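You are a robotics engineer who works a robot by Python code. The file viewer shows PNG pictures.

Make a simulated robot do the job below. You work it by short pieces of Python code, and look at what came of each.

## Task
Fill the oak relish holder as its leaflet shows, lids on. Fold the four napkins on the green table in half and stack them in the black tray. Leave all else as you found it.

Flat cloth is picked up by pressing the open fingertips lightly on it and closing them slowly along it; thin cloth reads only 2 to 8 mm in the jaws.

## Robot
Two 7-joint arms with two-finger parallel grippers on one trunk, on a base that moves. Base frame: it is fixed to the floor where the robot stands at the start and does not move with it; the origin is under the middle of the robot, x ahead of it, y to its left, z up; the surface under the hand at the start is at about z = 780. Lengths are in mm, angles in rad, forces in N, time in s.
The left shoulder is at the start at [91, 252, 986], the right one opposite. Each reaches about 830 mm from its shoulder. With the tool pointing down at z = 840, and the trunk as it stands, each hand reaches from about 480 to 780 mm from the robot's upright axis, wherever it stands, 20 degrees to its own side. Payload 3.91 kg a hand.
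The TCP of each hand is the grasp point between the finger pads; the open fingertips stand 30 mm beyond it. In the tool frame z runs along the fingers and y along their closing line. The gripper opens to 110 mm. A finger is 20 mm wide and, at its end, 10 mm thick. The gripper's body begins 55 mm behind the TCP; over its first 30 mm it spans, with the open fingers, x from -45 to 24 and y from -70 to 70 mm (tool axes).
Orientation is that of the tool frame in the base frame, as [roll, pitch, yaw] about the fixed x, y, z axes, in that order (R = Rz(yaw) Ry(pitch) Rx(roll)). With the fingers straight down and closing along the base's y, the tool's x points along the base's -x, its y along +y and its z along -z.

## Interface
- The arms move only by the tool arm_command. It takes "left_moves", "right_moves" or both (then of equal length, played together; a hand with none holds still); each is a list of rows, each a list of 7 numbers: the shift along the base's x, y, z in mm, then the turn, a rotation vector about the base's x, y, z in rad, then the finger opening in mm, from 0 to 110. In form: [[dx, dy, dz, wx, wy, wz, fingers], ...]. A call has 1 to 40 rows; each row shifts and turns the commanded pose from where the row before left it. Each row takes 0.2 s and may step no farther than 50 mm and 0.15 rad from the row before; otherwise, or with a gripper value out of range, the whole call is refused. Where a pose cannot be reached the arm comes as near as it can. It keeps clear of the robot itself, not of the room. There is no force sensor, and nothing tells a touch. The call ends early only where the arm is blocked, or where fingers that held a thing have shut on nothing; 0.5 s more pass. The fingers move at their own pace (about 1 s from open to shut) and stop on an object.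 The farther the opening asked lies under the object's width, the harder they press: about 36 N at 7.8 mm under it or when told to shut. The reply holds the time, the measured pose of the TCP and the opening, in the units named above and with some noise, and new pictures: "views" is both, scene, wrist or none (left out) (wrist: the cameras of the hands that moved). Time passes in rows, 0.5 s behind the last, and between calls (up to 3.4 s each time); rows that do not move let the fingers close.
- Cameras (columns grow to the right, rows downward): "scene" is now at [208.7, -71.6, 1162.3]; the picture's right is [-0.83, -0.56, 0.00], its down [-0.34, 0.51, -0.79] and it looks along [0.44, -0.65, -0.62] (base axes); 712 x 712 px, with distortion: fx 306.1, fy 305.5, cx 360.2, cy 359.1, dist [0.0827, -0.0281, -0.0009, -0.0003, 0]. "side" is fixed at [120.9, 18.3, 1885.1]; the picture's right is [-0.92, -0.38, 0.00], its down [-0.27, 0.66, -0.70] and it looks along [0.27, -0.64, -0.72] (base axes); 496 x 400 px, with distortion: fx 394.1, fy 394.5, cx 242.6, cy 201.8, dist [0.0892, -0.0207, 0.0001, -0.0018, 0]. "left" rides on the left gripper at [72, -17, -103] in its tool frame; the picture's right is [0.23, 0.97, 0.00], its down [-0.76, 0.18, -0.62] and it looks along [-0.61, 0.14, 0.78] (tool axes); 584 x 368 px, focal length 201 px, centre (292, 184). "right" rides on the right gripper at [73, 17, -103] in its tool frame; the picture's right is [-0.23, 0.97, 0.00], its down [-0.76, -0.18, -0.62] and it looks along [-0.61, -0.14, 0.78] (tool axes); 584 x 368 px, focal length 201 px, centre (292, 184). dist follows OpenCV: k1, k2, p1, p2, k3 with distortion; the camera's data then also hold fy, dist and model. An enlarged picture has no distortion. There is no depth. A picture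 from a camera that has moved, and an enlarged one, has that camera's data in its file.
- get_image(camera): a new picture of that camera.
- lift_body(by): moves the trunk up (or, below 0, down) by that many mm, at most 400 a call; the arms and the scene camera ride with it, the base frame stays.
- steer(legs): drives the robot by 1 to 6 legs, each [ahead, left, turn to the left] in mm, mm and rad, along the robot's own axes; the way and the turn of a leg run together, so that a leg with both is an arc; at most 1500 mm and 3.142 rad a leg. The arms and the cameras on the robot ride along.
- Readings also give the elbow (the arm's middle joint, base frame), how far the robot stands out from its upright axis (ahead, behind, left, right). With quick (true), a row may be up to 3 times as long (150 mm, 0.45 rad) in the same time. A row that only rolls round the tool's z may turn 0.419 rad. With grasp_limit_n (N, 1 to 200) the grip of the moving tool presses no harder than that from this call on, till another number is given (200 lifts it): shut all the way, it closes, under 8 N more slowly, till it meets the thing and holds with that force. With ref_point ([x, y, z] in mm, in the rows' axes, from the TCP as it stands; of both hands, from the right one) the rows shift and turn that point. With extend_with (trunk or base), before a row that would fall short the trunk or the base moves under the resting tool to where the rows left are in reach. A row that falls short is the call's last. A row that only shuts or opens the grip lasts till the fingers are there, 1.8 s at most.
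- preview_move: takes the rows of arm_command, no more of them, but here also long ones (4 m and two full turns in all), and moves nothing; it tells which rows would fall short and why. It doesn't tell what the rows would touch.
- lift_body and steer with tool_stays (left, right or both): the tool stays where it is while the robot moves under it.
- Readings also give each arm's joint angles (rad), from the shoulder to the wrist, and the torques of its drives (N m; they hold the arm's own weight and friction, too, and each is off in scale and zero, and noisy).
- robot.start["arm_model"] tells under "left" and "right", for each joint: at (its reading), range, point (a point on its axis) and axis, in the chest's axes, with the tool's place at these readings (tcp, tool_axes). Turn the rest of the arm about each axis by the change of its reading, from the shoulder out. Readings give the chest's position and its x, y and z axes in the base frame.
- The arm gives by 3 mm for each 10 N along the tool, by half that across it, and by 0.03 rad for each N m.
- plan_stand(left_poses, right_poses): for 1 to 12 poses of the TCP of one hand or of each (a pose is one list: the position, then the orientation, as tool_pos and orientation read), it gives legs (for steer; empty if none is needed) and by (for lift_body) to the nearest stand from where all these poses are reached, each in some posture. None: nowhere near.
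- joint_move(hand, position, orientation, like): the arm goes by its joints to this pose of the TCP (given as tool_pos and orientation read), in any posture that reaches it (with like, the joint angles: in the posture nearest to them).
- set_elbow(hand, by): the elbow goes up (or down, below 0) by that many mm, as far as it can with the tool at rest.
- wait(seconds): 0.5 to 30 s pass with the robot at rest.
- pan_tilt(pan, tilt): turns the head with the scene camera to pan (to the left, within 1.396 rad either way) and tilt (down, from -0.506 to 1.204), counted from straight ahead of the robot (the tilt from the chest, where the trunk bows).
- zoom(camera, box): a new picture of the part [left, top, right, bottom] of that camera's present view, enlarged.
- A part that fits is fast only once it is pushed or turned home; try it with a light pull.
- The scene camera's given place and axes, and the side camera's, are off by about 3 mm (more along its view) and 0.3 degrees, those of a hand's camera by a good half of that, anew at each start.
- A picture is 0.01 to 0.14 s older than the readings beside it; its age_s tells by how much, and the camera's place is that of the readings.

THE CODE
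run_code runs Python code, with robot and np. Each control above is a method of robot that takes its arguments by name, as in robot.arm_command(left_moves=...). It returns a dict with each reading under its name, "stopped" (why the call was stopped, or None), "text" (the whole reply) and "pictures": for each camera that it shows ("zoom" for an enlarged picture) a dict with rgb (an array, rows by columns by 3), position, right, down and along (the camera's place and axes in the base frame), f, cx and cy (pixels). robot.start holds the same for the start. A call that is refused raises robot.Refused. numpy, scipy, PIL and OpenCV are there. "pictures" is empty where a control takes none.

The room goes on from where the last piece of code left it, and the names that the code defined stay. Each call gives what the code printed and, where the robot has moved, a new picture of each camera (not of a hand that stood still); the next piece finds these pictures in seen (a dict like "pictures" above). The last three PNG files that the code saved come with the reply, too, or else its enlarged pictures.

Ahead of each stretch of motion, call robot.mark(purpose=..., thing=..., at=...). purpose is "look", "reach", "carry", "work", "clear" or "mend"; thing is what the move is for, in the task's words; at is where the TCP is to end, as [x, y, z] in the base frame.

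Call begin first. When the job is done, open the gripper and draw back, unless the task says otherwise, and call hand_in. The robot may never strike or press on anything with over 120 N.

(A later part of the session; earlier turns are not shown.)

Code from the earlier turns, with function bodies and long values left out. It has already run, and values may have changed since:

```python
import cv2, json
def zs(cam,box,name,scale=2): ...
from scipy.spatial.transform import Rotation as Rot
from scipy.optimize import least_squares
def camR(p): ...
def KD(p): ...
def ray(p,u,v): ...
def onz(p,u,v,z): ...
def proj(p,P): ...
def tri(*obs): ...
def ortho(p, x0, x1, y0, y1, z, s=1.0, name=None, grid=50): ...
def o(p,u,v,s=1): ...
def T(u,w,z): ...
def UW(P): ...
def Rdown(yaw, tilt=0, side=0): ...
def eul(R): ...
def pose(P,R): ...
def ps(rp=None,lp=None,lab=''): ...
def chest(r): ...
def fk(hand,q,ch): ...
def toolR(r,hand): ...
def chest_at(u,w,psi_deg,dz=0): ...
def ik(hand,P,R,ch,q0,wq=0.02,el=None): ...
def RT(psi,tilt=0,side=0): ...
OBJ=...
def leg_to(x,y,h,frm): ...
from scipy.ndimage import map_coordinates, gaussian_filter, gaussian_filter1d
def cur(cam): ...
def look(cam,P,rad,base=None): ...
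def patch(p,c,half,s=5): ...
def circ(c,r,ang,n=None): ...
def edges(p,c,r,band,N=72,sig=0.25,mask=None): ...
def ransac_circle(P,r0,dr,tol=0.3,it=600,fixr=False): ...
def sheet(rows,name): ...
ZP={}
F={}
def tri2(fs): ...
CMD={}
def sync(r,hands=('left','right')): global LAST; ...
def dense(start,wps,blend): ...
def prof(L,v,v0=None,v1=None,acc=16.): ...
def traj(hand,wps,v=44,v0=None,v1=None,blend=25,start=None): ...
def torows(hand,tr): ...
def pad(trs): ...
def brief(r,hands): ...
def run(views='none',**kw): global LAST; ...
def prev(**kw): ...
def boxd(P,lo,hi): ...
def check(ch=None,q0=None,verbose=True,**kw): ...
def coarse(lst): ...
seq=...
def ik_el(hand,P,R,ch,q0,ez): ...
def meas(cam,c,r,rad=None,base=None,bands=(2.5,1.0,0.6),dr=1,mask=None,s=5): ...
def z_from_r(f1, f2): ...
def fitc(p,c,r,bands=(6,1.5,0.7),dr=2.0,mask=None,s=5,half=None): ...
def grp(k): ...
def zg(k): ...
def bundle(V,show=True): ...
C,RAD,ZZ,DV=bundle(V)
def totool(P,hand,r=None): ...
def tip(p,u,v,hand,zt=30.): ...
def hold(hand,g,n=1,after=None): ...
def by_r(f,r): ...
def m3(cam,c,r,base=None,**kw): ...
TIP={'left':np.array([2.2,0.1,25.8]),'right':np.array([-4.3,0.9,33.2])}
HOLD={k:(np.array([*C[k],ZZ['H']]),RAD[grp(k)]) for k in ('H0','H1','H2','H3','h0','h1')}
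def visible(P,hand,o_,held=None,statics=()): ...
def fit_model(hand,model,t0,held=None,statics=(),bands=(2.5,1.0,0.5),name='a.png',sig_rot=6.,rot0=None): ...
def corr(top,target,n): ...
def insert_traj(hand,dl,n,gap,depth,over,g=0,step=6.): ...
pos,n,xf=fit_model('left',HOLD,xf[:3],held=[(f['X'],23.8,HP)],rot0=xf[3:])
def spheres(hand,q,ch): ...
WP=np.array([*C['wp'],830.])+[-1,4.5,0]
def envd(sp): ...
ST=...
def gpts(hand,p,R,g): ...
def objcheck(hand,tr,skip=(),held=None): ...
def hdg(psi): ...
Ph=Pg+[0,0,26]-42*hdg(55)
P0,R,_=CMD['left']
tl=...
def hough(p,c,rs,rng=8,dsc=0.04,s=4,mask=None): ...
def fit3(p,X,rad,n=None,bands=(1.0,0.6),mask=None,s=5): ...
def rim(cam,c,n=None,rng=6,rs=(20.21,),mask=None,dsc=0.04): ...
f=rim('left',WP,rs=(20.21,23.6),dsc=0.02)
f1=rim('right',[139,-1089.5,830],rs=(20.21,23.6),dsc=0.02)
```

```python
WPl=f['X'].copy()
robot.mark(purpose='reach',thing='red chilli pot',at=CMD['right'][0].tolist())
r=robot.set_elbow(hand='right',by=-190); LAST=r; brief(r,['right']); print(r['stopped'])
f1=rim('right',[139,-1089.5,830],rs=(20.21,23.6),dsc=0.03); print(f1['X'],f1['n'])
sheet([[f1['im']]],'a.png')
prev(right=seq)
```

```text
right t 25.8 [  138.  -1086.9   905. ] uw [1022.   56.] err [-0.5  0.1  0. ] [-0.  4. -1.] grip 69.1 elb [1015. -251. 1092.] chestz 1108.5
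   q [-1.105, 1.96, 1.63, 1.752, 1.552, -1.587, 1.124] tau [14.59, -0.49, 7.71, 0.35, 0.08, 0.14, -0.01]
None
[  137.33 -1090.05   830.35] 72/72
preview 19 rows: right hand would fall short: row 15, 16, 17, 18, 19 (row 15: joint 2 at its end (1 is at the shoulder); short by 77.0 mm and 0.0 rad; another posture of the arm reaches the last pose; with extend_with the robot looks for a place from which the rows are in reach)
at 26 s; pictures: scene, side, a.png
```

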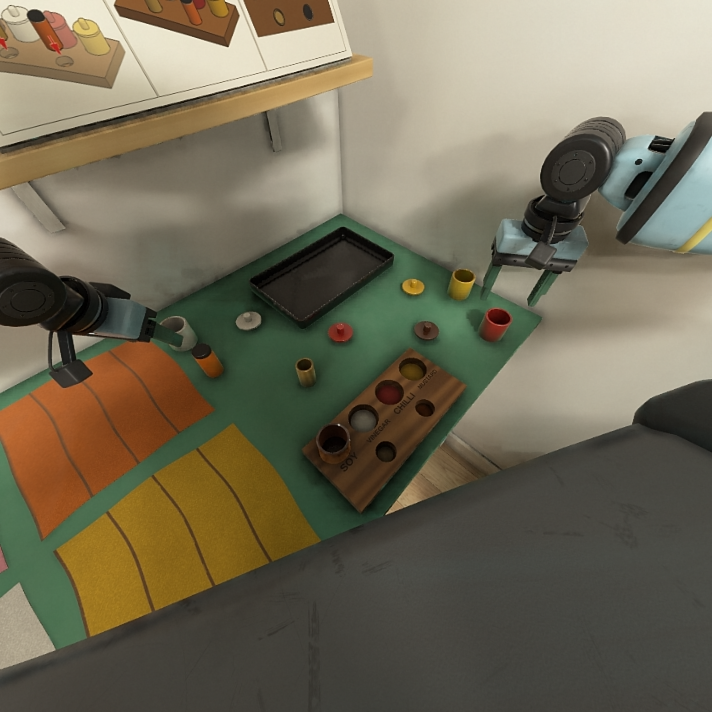

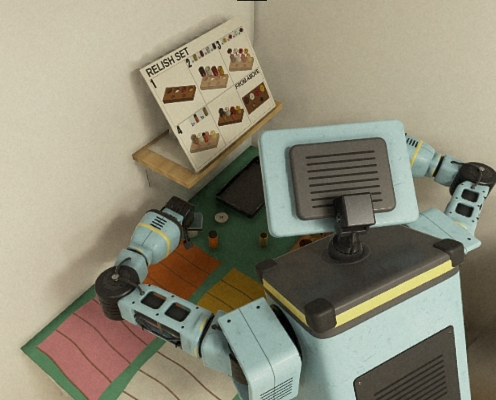

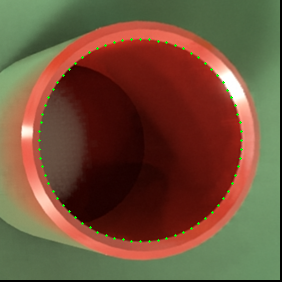

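```python
RPr=f1['X'].copy()
Rl=CMD['left'][1]; Rr=CMD['right'][1]
Pl=WPl-[0,0,19]-Rl@TIP['left']; Pr=RPr-[0,0,20]-Rr@TIP['right']; print(Pl,Pr)
tl=traj('left',[(Pl+[0,0,12]-6*hdg(55),Rl,66),(Pl,Rl,66)],v=24,blend=8); tr=traj('right',[(Pr+[0,0,45],Rr,68),(Pr,Rr,68)],v=30,blend=8)
d=pad(dict(left=tl,right=tr)); tl=d['left']+hold('left',0,1,tl); tr=d['right']+hold('right',0,1,tr)
check(left=tl,right=tr,verbose=False); objcheck('left',tl[:-1])
robot.mark(purpose='reach',thing='white vinegar pot (left hand), red chilli pot (right hand)',at=Pl.tolist())
r=run(left=tl,right=tr,grasp_limit_n=25)
f=rim('left',WPl,rs=(20.21,23.6),dsc=0.02); f1=rim('right',RPr,rs=(20.21,23.6),dsc=0.02)
RIML=totool(f['X'],'left'); RIMR=totool(f1['X'],'right'); print(f['X'],f['n'],RIML,f1['X'],f1['n'],RIMR)
sheet([[f['im'],f1['im']]],'a.png')
zl=zs('left',[200,90,400,216],'b.png',1.5); zr=zs('right',[200,90,400,216],'c.png',1.5)
```

```text
[ 640.61 -743.75  830.75] [  135.16 -1086.23   843.55]
clear {('left', 'shelf'): (38, 'wrist', 0), ('left', 'bwall'): (63, 'body', 3), ('right', 'rwall'): (48, 'body', 0)} ikerr {'left': np.float64(0.0), 'right': np.float64(0.0)}
left objects {'wp': (8, 3), 'shaker': (16, 1)}
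left t 27.8 [ 640.9 -743.5  831.2] uw [580. 475.] err [0.29 0.25 0.45] [ 2. -5. -1.] grip 47.1 elb [ 233.  324. 1057.] chestz 1109.2
   q [1.953, 0.593, -1.641, 1.401, 1.311, -1.019, 0.412] tau [27.82, 2.3, 7.61, 1.38, 0.05, 0.27, 0.02]
right t 27.8 [  135.6 -1086.7   843.4] uw [1022.   54.] err [ 0.44 -0.47 -0.15] [-1.  3.  1.] grip 46.8 elb [1016. -249. 1092.] chestz 1109.2
   q [-1.061, 1.969, 1.388, 1.738, 1.532, -1.384, 1.124] tau [14.59, -0.49, 7.55, 0.2, 0.0, -0.02, -0.05]
[ 644.43 -751.51  825.48] 72/72 [-5.67  0.13  8.79] [  137.73 -1090.5    829.98] 72/72 [-4.27  0.91 13.42]
at 28 s; pictures: scene, right, left, side, a.png, b.png, c.png
```

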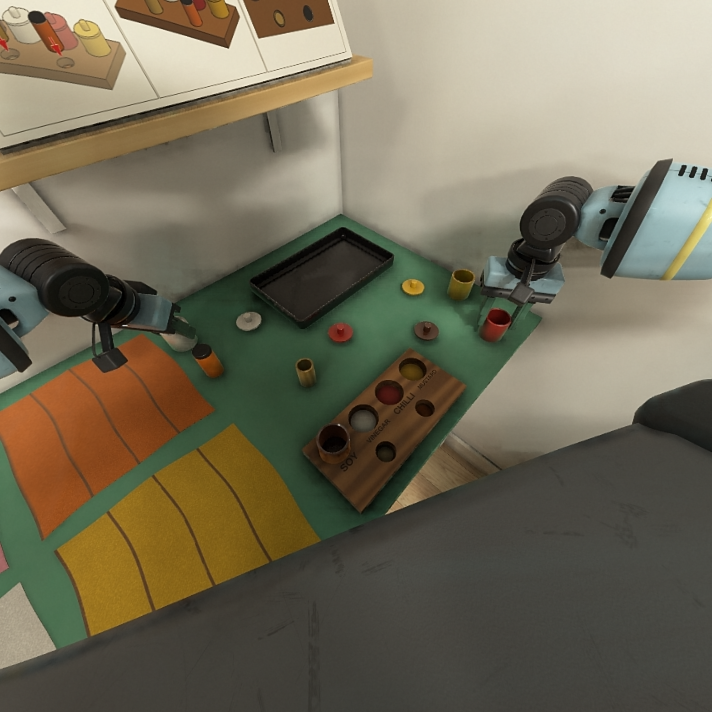

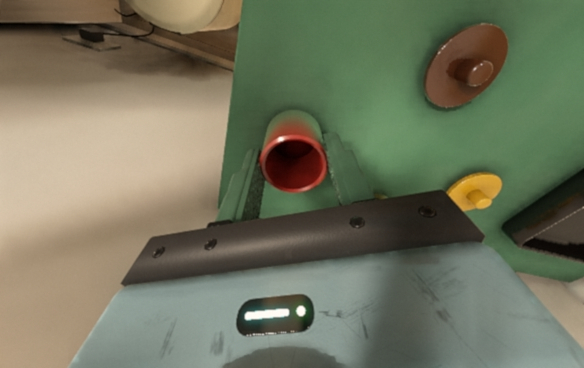

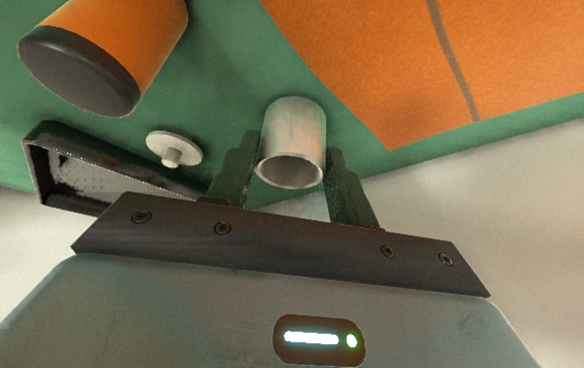

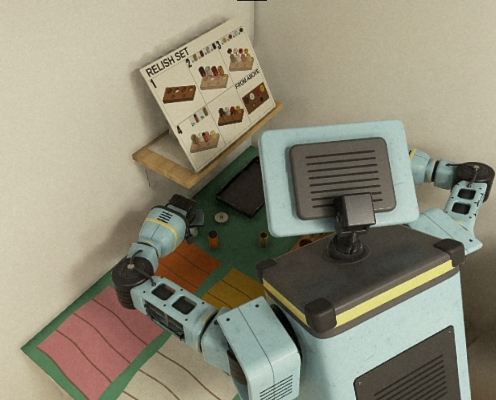

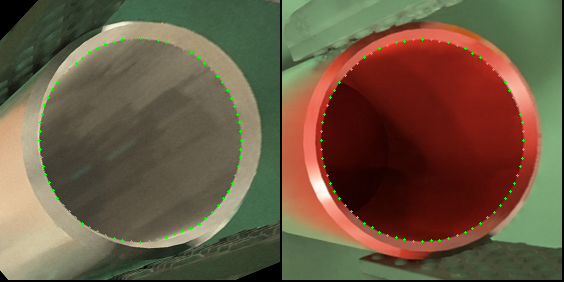

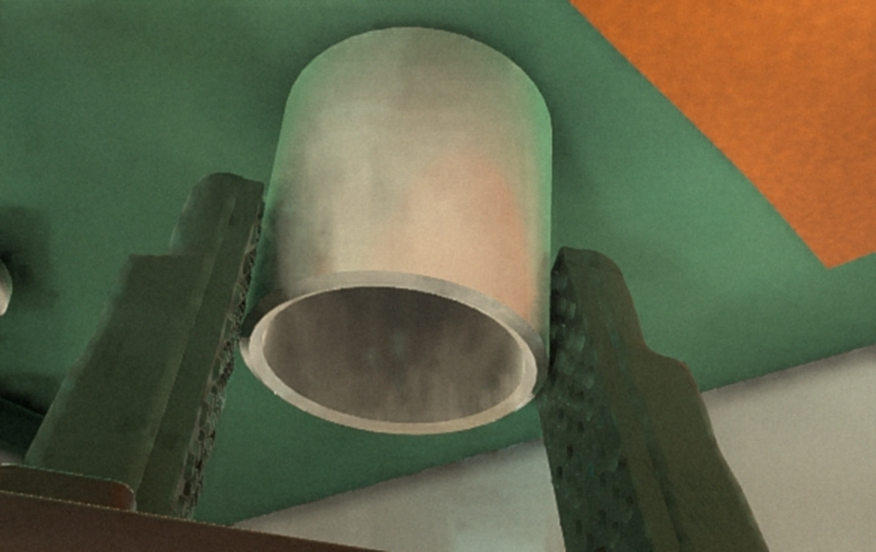

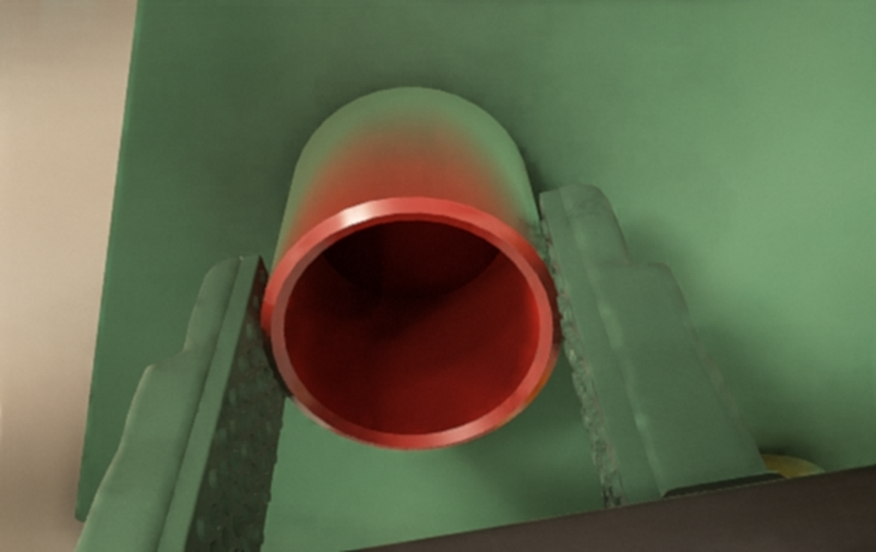

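```python
HP=52.4; DEPTH=16.1
HL={k:v.copy() for k,v in pos.items()}; XF={'left':xf.copy()}
P0,R,_=CMD['left']; Rp=RT(60,24)
tgt=HL['H1']+[0,0,HP+17]-Rp@RIML
tl=traj('left',[(P0+[0,0,16]-8*hdg(55),R,0),(T(505,430,855),R,0),(T(505,335,885),R,0),(T(640,190,903),Rp,0),(tgt+[0,0,22],Rp,0),(tgt,Rp,0)],v=42,v0=10,blend=16)
q=check(left=tl); objcheck('left',tl,skip=('wp',),held=(RIML,24,HP,47)); print(len(tl),tgt)
```

```text
clear {('left', 'shelf'): (45, 'wrist', 1), ('left', 'bwall'): (65, 'body', 0)} ikerr {'left': np.float64(0.0)}
   left [ 2.01  0.06 -1.66  2.01  1.04 -1.46  1.43] elbow [ 402.  282. 1069.]
left objects {'bp': (5, 12), 'holder': (16, 14)}
15 [ 254.83 -770.66  877.24]
at 28 s; pictures: none, as the robot has not moved
```

```python
tl=traj('left',[(P0+[0,0,16]-8*hdg(55),R,0),(T(505,430,855),R,0),(T(505,335,885),R,0),(T(655,190,914),Rp,0),(tgt+[0,0,34],Rp,0),(tgt,Rp,0)],v=42,v0=10,blend=16)
q=check(left=tl,verbose=False); objcheck('left',tl,skip=('wp',),held=(RIML,24,HP,47))
robot.mark(purpose='carry',thing='white vinegar pot',at=(tgt-[0,0,33]).tolist())
r=run(left=tl)
def stat(keys): return [(HOLD[k][0]+[0,0,h],rad,h) for k,rad,h in keys]
def inhand(hand,off): return np.array(LAST[hand+'_tool_pos'])+toolR(LAST,hand)@off
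pos,n,xf=fit_model('left',HOLD,XF['left'][:3],held=[(inhand('left',RIML),23.8,HP)],statics=stat([('H0',23.8,36.3)]),rot0=XF['left'][3:],bands=(3.5,1.5,.6))
f=rim('left',inhand('left',RIML),n=n,rng=0); print(f['X'],f['n'],totool(f['X'],'left'))
dl,hh=corr(f['X'],pos['H1'],n)
zl=zs('left',[170,0,420,200],'b.png',2)
```

```text
clear {('left', 'shelf'): (45, 'wrist', 1), ('left', 'bwall'): (65, 'body', 0)} ikerr {'left': np.float64(0.0)}
left objects {'bp': (13, 14), 'holder': (16, 15)}
left t 31.4 [ 255.1 -770.3  877.5] uw [688. 104.] err [0.27 0.36 0.26] [-1.  3. -7.] grip 47.1 elb [ 402.  282. 1075.] chestz 1110.3
   q [2.023, 0.068, -1.672, 2.014, 1.049, -1.436, 1.436] tau [21.22, 2.04, 7.69, 1.42, -0.14, 0.04, -0.1]
fit t [-2.21  6.82 -1.81] rot mrad [ 1.49 -0.37 -5.53] {'H0': '35/54', 'H1': '28/39', 'H2': '24/26', 'H3': '14/17', 'h0': '43/54', 'h1': '67/72'}
[ 258.07 -778.97  871.53] 62/72 [-5.94  0.26  9.18]
height over target 70.7 lateral [ 0.4  -0.66 -0.  ]
at 31 s; pictures: scene, left, side, a.png, b.png
```

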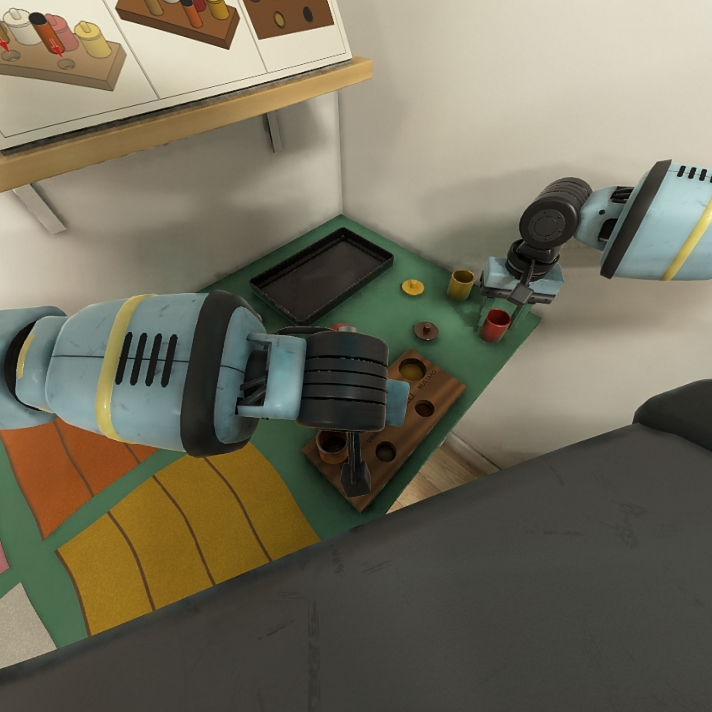

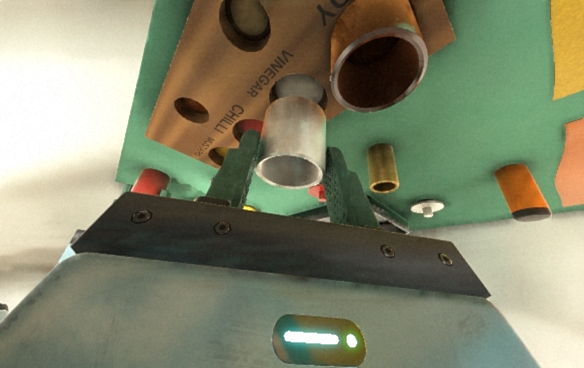

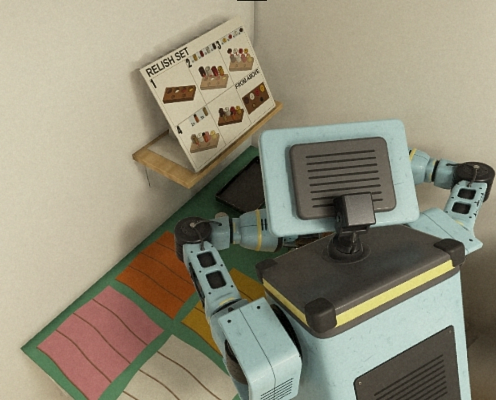

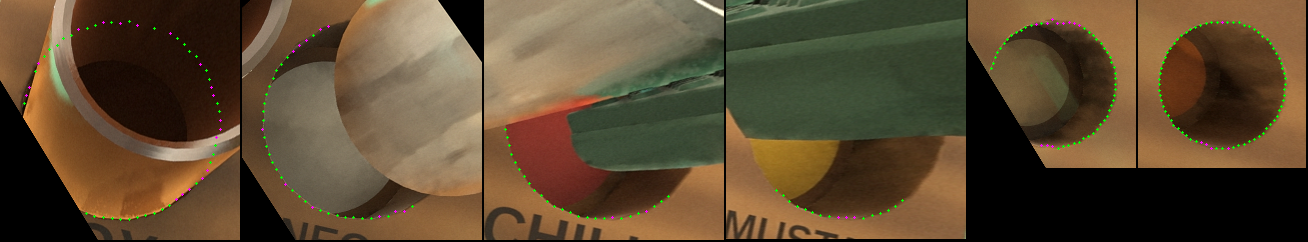

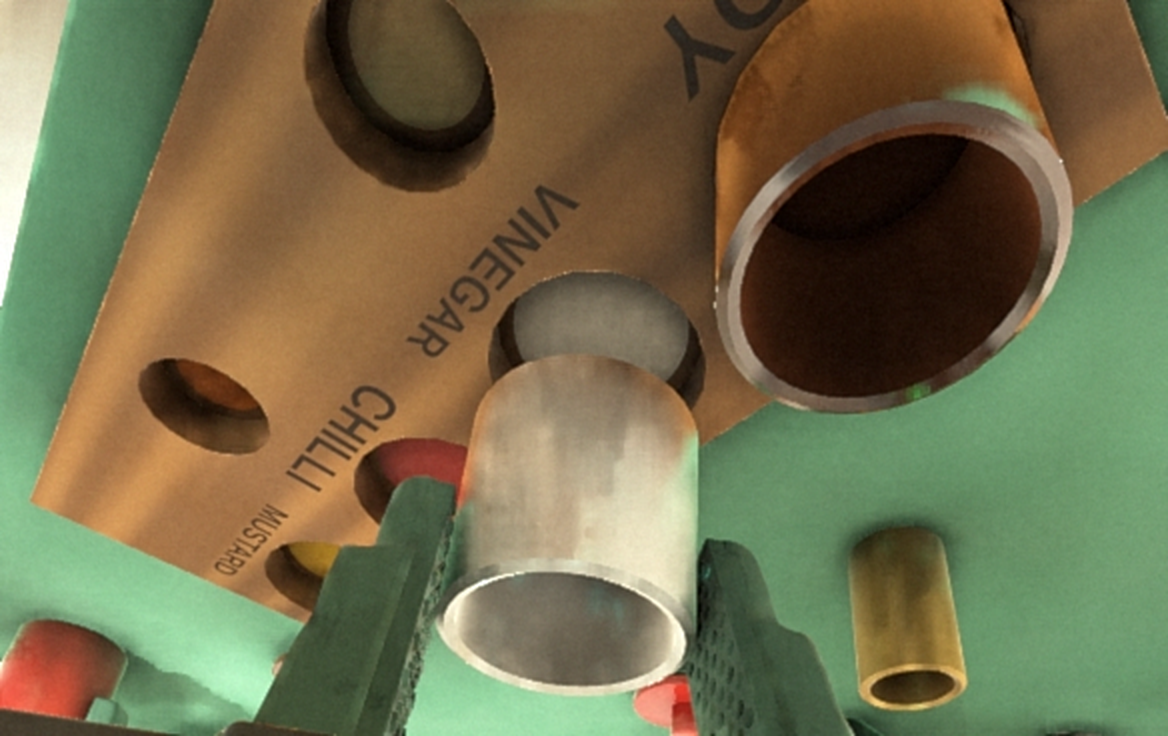

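```python
def sub(*ks): return {k:HOLD[k] for k in ks}
def fit_holder(hand,keys,held,statics,bands=(2.5,1.0,.5),name='a.png'):
    # fit on the free wells, report all
    c0=np.mean([m[0] for m in HOLD.values()],0); model=sub(*keys); c1=np.mean([m[0] for m in model.values()],0)
    x=XF[hand]; Rm=Rot.from_rotvec(x[3:]/1000).as_matrix(); t0=x[:3]+Rm@(c1-c0)-(c1-c0)
    _,n,x1=fit_model(hand,model,t0,held=held,statics=statics,rot0=x[3:].copy(),bands=bands,name=name)
    Rm=Rot.from_rotvec(x1[3:]/1000).as_matrix(); XF[hand]=np.r_[x1[:3]+Rm@(c0-c1)-(c0-c1),x1[3:]]
    return {k:Rm@(m[0]-c1)+c1+x1[:3] for k,m in HOLD.items()},n
def bottom(hand,top,n,h,rad):
    c=top-n*h; p=look(hand,c,rad+6); o_=np.array(p['position']); a0=np.arctan2(*(o_-c)[1::-1])
    m=lambda a: np.cos(a-a0)>0.3
    for bnd in (1.8,.7):
        P,g=edges(p,c,rad,bnd,mask=m)
        c[:2]=least_squares(lambda x:np.linalg.norm(P[:,:2]-x,axis=1)-rad,c[:2],loss='cauchy',f_scale=.15).x
    e=np.linalg.norm(P[:,:2]-c[:2],axis=1)-rad; half=int(rad+8); s=5; im=patch(p,c,half,s).copy()
    for q,ee in zip(P,e): cv2.circle(im,(int(round((c[1]+half-q[1])*s)),int(round((c[0]+half-q[0])*s))),1,(0,255,0) if abs(ee)<.3 else (255,0,255),-1)
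    print('bottom',c,'vs plumb',c-(top-n*h),f'{int((abs(e)<.3).sum())}/{len(e)}'); return c,im
XF['left']=xf.copy()
pos,n=fit_holder('left',('H1','H2','H3','h0','h1'),[(f['X'],23.8,HP)],stat([('H0',23.8,36.3)]))
f=rim('left',f['X'],n=n,rng=0); print(f['X'],f['n'])
dl,hh=corr(f['X'],pos['H1'],n)
cb,im=bottom('left',f['X'],n,HP-1,23.75); corr(cb,pos['H1'],n)
g=rim('left',pos['H0']+36.3*n,n=n,rng=3,rs=(20.21,23.6),dsc=.02); corr(g['X'],pos['H0'],n)
sheet([[f['im'],im,g['im']]],'b.png')
```

```text
fit t [-2.34  6.86 -1.86] rot mrad [ 1.65 -0.4  -4.93] {'H1': '34/40', 'H2': '24/26', 'H3': '15/17', 'h0': '50/54', 'h1': '69/72'}
[ 258.11 -779.    871.5 ] 64/72
height over target 70.68 lateral [ 0.5  -0.71 -0.  ]
bottom [ 258.75 -780.73  820.1 ] vs plumb [ 0.62 -1.81  0.  ] 19/25
height over target 19.28 lateral [ 1.12 -2.52 -0.  ]
height over target 36.21 lateral [-0.31 -0.08 -0.  ]
at 31 s; pictures: a.png, b.png
```

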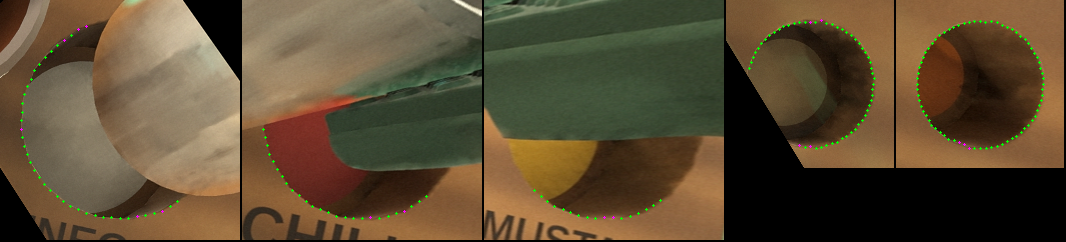

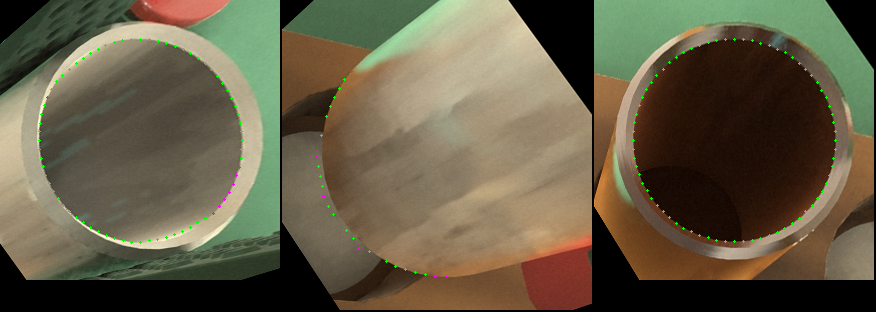

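```python
z_=np.array([0,0,1.])
fy=rim('scene',F['scene','yp']['c'],rng=3,rs=(20.21,23.6),dsc=.02); print(fy['X'])
cb1,im1=bottom('scene',fy['X'],z_,HP-1,23.75)
cb2,im2=bottom('right',f1['X'],z_,HP-1,23.75)
sheet([[im1,im2]],'a.png')
zl=zs('left',[245,75,345,138],'b.png',2)
zl=zs('scene',[430,255,490,315],'c.png',1)
```

```text
[  238.1  -1165.44   826.3 ]
bottom [  237.42 -1166.79   774.9 ] vs plumb [-0.68 -1.35  0.  ] 21/29
bottom [  137.71 -1091.7    778.58] vs plumb [-0.01 -1.19  0.  ] 23/29
at 31 s; pictures: a.png, b.png, c.png
```

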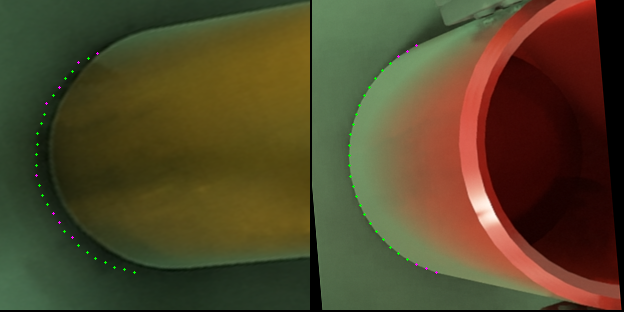

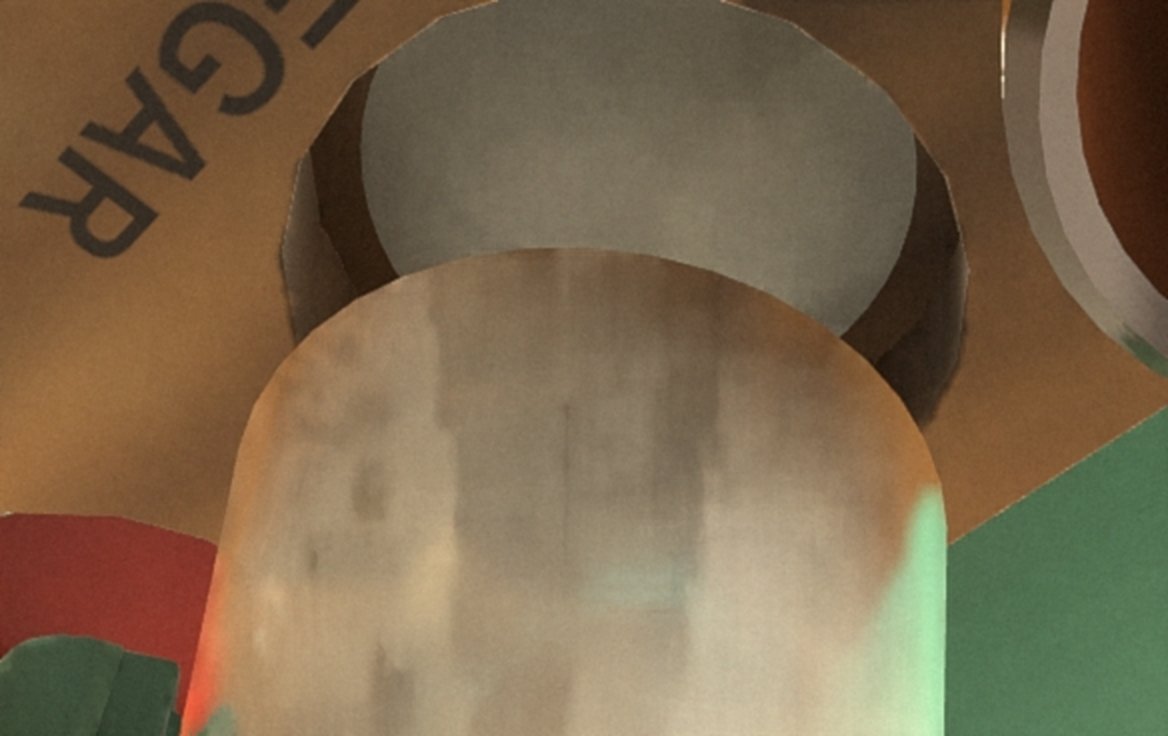

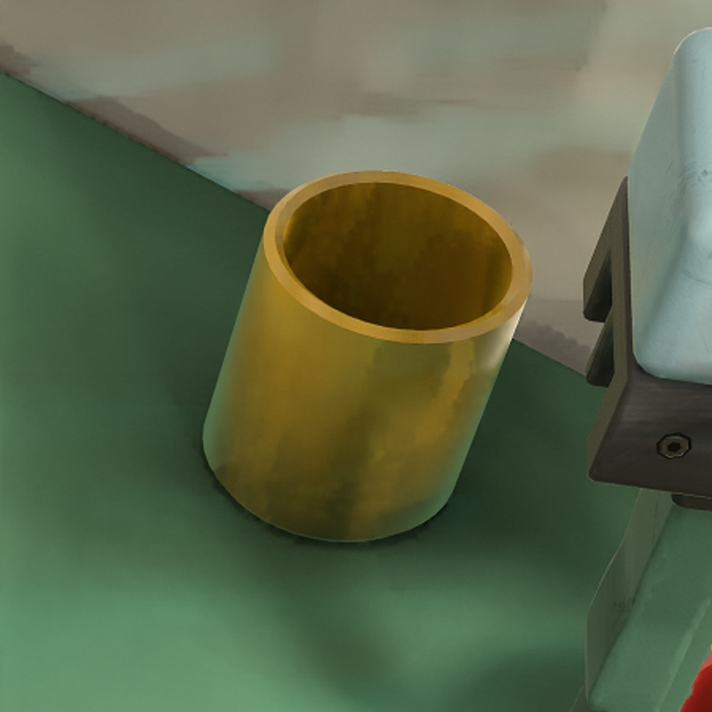

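```python
robot.mark(purpose='carry',thing='white vinegar pot',at=(CMD['left'][0]+dl-n*(hh-36.3)).tolist())
r=run(left=insert_traj('left',dl,n,hh-HP,DEPTH,2.5))
f=rim('left',inhand('left',RIML),n=n,rng=0); print(f['X'],f['n'],totool(f['X'],'left'))
pos,n=fit_holder('left',('H1','H2','H3','h0','h1'),[(f['X'],23.8,HP)],stat([('H0',23.8,36.3)]))
corr(f['X'],pos['H1'],n)
```

```text
left t 32.9 [ 254.6 -769.4  842.2] uw [687. 103.] err [0.25 0.49 1.84] [-2.  1. -4.] grip 47.1 elb [ 401.  280. 1052.] chestz 1110.3
   q [1.96, 0.065, -1.733, 1.993, 0.962, -1.403, 1.447] tau [19.44, 1.24, 6.45, 1.68, 0.01, 0.08, 0.03]
[ 257.59 -777.75  836.34] 66/72 [-5.7   0.34  8.96]
fit t [-2.61  7.12 -2.12] rot mrad [ 3.46  4.46 -6.02] {'H1': '26/28', 'h0': '61/71', 'h1': '71/72'}
height over target 35.86 lateral [0.02 0.34 0.  ]
at 33 s; pictures: scene, left, side, a.png
```

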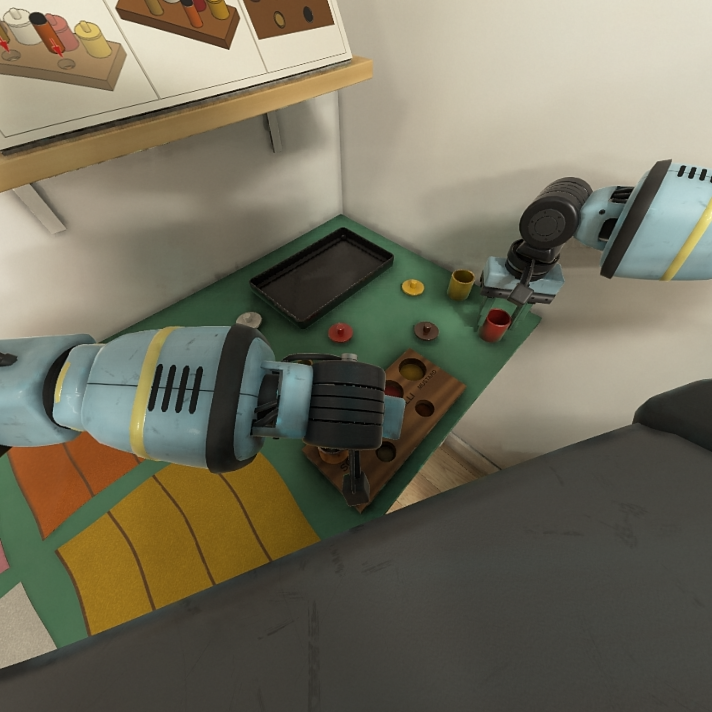

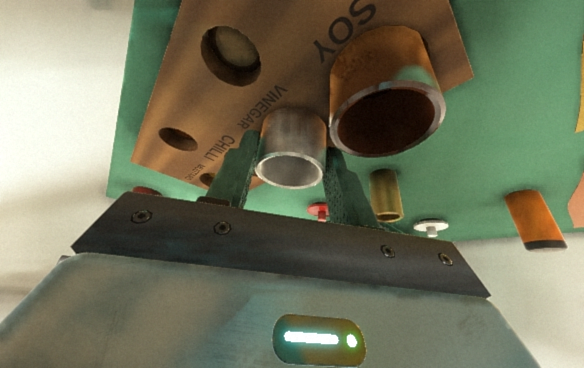

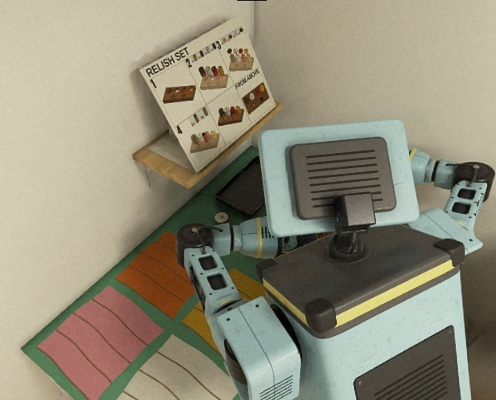

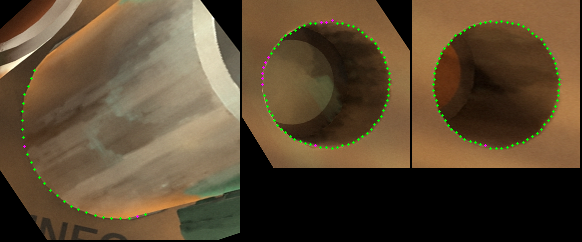

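```python
HL={k:v.copy() for k,v in pos.items()}
ST['wp']=[C['H1'],24,839]
b=cur('left')
def side_view(p,c,half=32,z0=772,z1=850,s=10):
    o_=np.array(p['position']); d=np.array(c)[:2]-o_[:2]; d/=np.linalg.norm(d); e=np.array([d[1],-d[0],0])
    jj,ii=np.meshgrid(np.arange(2*half*s),np.arange((z1-z0)*s))
    P=np.array([c[0],c[1],0.])+(jj/s-half)[...,None]*e+(z1-ii/s)[...,None]*np.array([0,0,1.])
    uv=proj(p,P.reshape(-1,3)).reshape(*ii.shape,2).astype(np.float32); im=cv2.remap(p['rgb'],uv[...,0],uv[...,1],cv2.INTER_CUBIC)
    for z in range(int(np.ceil(z0/5)*5),z1,5):
        cv2.line(im,(0,(z1-z)*s),(14,(z1-z)*s),(0,255,255),1); cv2.putText(im,str(z),(16,(z1-z)*s+4),0,.4,(0,255,255),1)
    print('elev',np.degrees(np.arctan2(o_[2]-790,np.linalg.norm(np.array(c)[:2]-o_[:2]))))
    return im
pw=look('left',[577,-851,790],45,b); pr_=look('left',[398,-922,790],45,b); psh=look('left',[552,-730,810],55,b)
sheet([[side_view(pw,[577,-851],z0=762,z1=815,s=8),side_view(pr_,[398,-922],z0=762,z1=815,s=8),side_view(psh,[552,-730],half=24,z0=762,z1=850,s=6)]],'a.png')
# lids from the head camera
row=[];LS={}
for k in ('bl','wl','rl','yl'):
    p=ZP['scene',k]; cc=np.array([*OBJ[k],788.]); a0=np.arctan2(*(cc-p['position'])[1::-1])
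    row.append(patch(p,cc,36,4))
sheet([row],'b.png')
```

```text
elev 15.866460926592648
elev 20.34087372406663
elev 18.47244568251135
at 33 s; pictures: a.png, b.png
```

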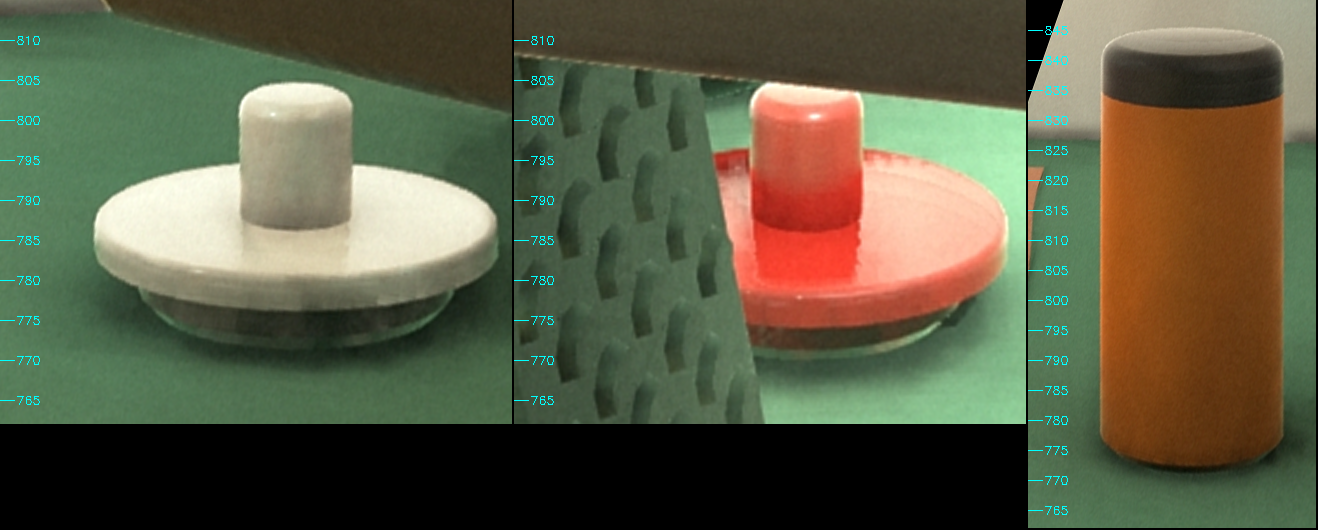

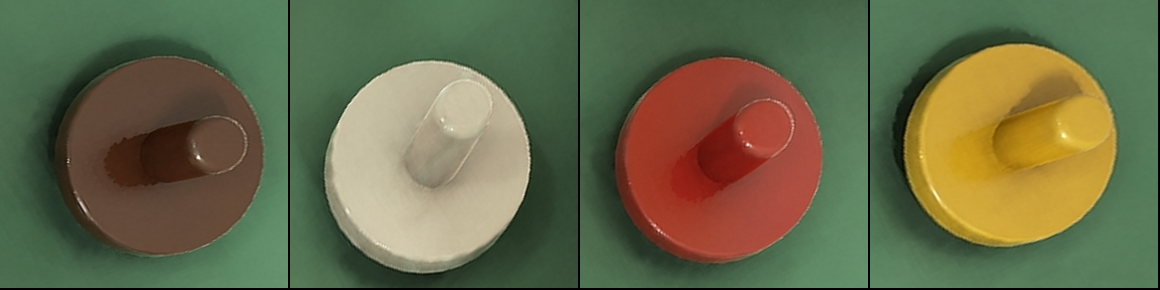

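```python
P0,R,_=CMD['left']
rel=[(P0+[0,0,1],R,62)]
Rw=RT(48,18); WL=np.array([577,-851,786.])
Pg=WL+[0,0,5]-Rw@TIP['left']; Ph=Pg+[0,0,34]-8*hdg(48)
tl=traj('left',[(P0+[0,0,55],R,62),(T(690,250,892),RT(52,20),45),(T(690,345,870),Rw,36),(Ph,Rw,34)],start=rel[-1],blend=20,v0=12)
XF['right']=np.array([-.3,-5,0,-2.9,0,0])
P1,R1,_=CMD['right']
tgt=HOLD['H2'][0]+XF['right'][:3]+[0,0,HP+17]-R1@RIMR
tr=hold('right',0,2)+traj('right',[(P1+[0,0,52],R1,0),(tgt+[0,0,10],R1,0),(tgt,R1,0)],v=42,v0=10,blend=16)
print(len(tl),len(tr),UW(Ph))
q=check(left=tl,right=tr); objcheck('left',rel+tl); objcheck('right',tr,skip=('rp',),held=(RIMR,24,HP,47))
check(q0=q,left=[(Pg,Rw,34)])
prev(left=tl,right=tr)
```

```text
12 13 [688.5  426.14 850.22]
clear {('left', 'shelf'): (10, 'fore', 10), ('left', 'leaf'): (36, 'fore', 10), ('right', 'rwall'): (48, 'body', 0)} ikerr {'left': np.float64(0.0), 'right': np.float64(0.0)}
   left [ 1.97  0.24 -1.59  1.14  1.31 -1.22  0.6 ] elbow [ 349.  305. 1061.]
   right [-0.92  2.41  1.34  2.11  1.58 -1.4   1.93] elbow [ 983. -107. 1129.]
left objects {'bp': (4, 0), 'wp': (7, 2), 'tube': (24, 7), 'wl': (17, 12), 'holder': (9, 0)}
right objects {'wp': (23, 12), 'holder': (17, 12)}
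clear {('left', 'shelf'): (35, 'fore', 0), ('left', 'leaf'): (62, 'fore', 0)} ikerr {'left': np.float64(0.0)}
   left [ 1.92  0.2  -1.6   1.04  1.29 -1.16  0.56] elbow [ 361.  297. 1043.]
preview 13 rows: every row is in reach
at 33 s; pictures: scene, side
```

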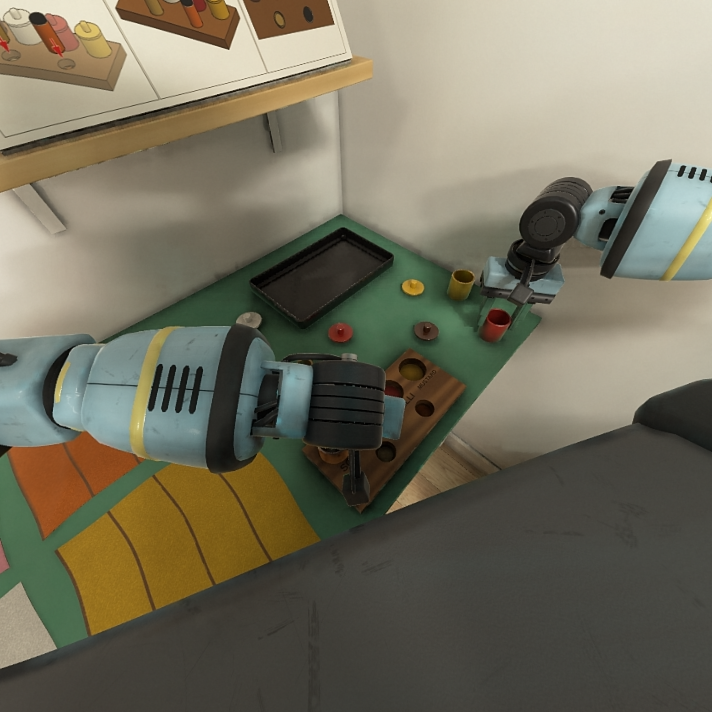

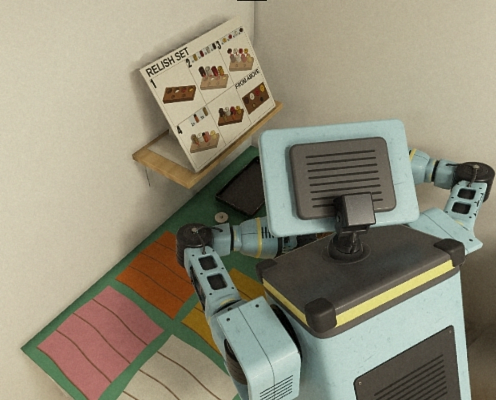

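```python
sc=cur('scene'); P_,R_,pts,_=fk('left',LAST['left_joint angles'],chest(LAST))
ax=pts[5]-pts[3]; L=np.linalg.norm(ax); ax/=L
for uv in [(240,325),(232,472),(160,327),(150,462),(90,345),(80,432),(40,337),(30,445),(340,357),(340,449)]:
    o_,d=ray(sc,*uv); nn=np.cross(d,ax); nn/=np.linalg.norm(nn); A=np.array([ax,-d,nn]).T; s_=np.linalg.solve(A,o_-pts[3]); print(uv,'along',round(s_[0]/L,2),'r',round(s_[2]))
Rw=RT(48,20); Pg=WL+[0,0,5]-Rw@TIP['left']; Ph=Pg+[0,0,22]-14*hdg(48)
tl=traj('left',[(P0+[0,0,55],R,62),(T(690,235,890),RT(52,22),45),(T(685,330,855),Rw,36),(Ph,Rw,34)],start=rel[-1],blend=20,v0=12)
q=check(left=tl,right=tr); objcheck('left',rel+tl)
```

```text
(240, 325) along 0.71 r -69
(232, 472) along 0.72 r 49
(160, 327) along 0.52 r -65
(150, 462) along 0.52 r 40
(90, 345) along 0.36 r -49
(80, 432) along 0.36 r 18
(40, 337) along 0.26 r -53
(30, 445) along 0.26 r 27
(340, 357) along 0.98 r -46
(340, 449) along 0.99 r 34
clear {('left', 'shelf'): (21, 'fore', 11), ('left', 'leaf'): (49, 'fore', 10), ('right', 'rwall'): (48, 'body', 0)} ikerr {'left': np.float64(0.0), 'right': np.float64(0.0)}
   left [ 1.96  0.27 -1.61  1.21  1.27 -1.17  0.65] elbow [ 337.  308. 1055.]
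   right [-0.92  2.41  1.34  2.11  1.58 -1.4   1.93] elbow [ 983. -107. 1129.]
left objects {'bp': (4, 0), 'wp': (7, 2), 'tube': (12, 7), 'wl': (8, 12), 'holder': (9, 0)}
at 33 s; pictures: none, as the robot has not moved
```

```python
robot.mark(purpose='clear',thing='white vinegar pot',at=rel[0][0].tolist())
r=run(left=[(P0,R,62)])
robot.mark(purpose='carry',thing='red chilli pot',at=(tgt-[0,0,33]).tolist())
r=run(left=tl,right=tr)
f=rim('right',inhand('right',RIMR),rng=0)
pos,n=fit_holder('right',('H2','H3','h0','h1'),[(f['X'],23.8,HP)],stat([('H0',23.8,36.3),('H1',23.8,36.3)]),bands=(4,1.5,.6))
f=rim('right',f['X'],n=n,rng=0); print(f['X'],f['n'],totool(f['X'],'right'))
dl,hh=corr(f['X'],pos['H2'],n)
```

```text
left t 33.4 [ 254.6 -769.7  840. ] uw [687. 103.] err [ 0.25  0.19 -0.36] [-3.  0. -6.] grip 62.3 elb [ 401.  279. 1051.] chestz 1110.2
   q [1.957, 0.065, -1.737, 1.993, 0.955, -1.401, 1.449] tau [20.3, 1.51, 7.78, 1.67, -0.07, 0.09, -0.09]
left t 36.6 [ 566.8 -832.4  838.1] uw [683. 422.] err [0.2  0.64 0.1 ] [-1. -2.  1.] grip 34.1 elb [ 336.  309. 1056.] chestz 1107.7
   q [1.97, 0.279, -1.623, 1.222, 1.272, -1.168, 0.663] tau [29.13, 1.42, 7.47, 1.06, 0.08, 0.25, -0.09]
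right t 36.6 [ 243.6 -850.3  885.2] uw [769. 109.] err [ 0.41 -0.16 -0.22] [ 3. -1.  1.] grip 46.8 elb [ 982. -106. 1139.] chestz 1107.7
   q [-0.86, 2.423, 1.281, 2.115, 1.611, -1.354, 1.925] tau [15.3, 0.73, 7.28, -0.61, -0.06, 0.14, 0.01]
fit t [ 2.84 -4.67 -0.77] rot mrad [ 0.02 -2.04 -7.83] {'H2': '30/32', 'h0': '23/25', 'h1': '64/71'}
[ 245.73 -854.03  871.64] 72/72 [-4.24  0.87 13.55]
height over target 69.76 lateral [-2.57 -0.19 -0.01]
at 37 s; pictures: scene, right, left, side, a.png
```

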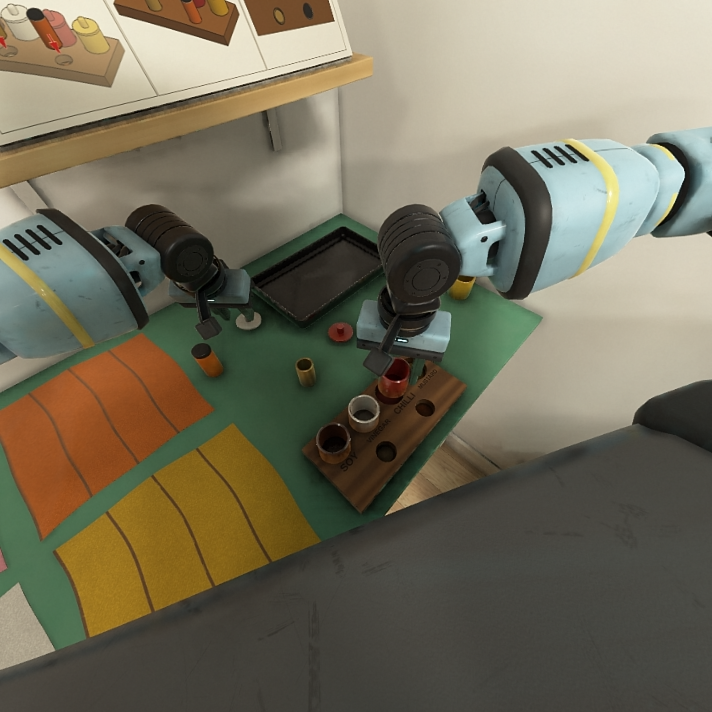

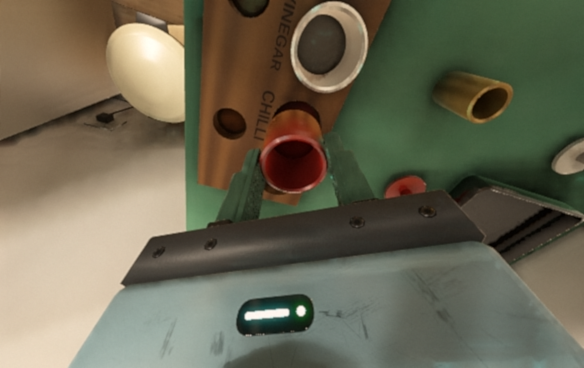

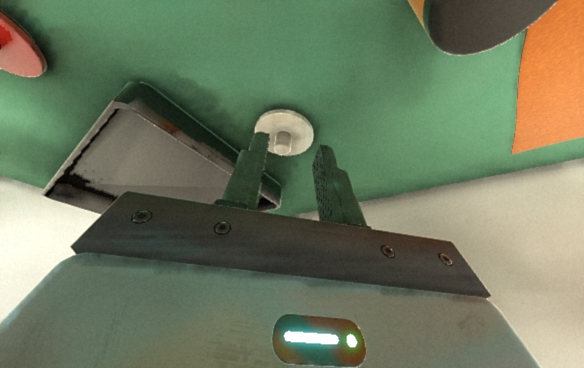

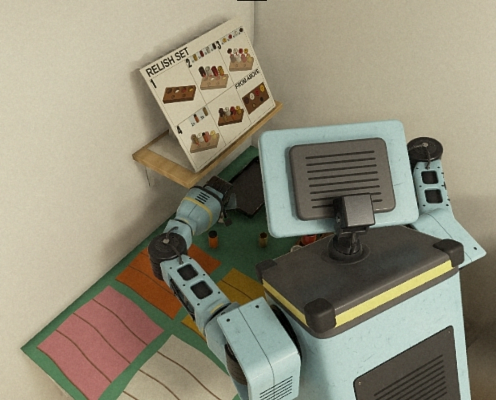

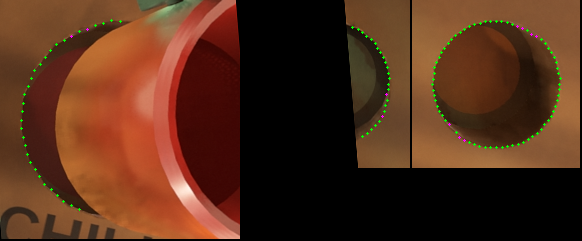

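```python
robot.mark(purpose='carry',thing='red chilli pot',at=(CMD['right'][0]+dl-n*(hh-36.3)).tolist())
r=run(right=insert_traj('right',dl,n,hh-HP,DEPTH,2.5))
f=rim('right',inhand('right',RIMR),n=n,rng=0); print(f['X'],f['n'],totool(f['X'],'right'))
pos,n=fit_holder('right',('H2','H3','h0','h1'),[(f['X'],23.8,HP)],stat([('H0',23.8,36.3),('H1',23.8,36.3)]))
corr(f['X'],pos['H2'],n); HR={k:v.copy() for k,v in pos.items()}; ST['rp']=[C['H2'],24,839]
```

```text
right t 38.1 [ 246.2 -850.2  851.3] uw [768. 112.] err [ 0.36 -0.25  1.84] [2. 0. 1.] grip 46.8 elb [ 979.  -97. 1125.] chestz 1107.8
   q [-0.911, 2.445, 1.227, 2.093, 1.538, -1.297, 1.936] tau [13.92, 0.73, 5.37, -0.6, -0.17, 0.22, 0.03]
[ 248.52 -853.77  837.73] 72/72 [-4.13  1.11 13.56]
fit t [ 3.04 -4.51 -1.06] rot mrad [-0.24  0.85 -7.88] {'H2': '25/25', 'h0': '19/20', 'h1': '67/71'}
height over target 36.21 lateral [-0.16 -0.1   0.  ]
at 38 s; pictures: scene, right, side, a.png
```

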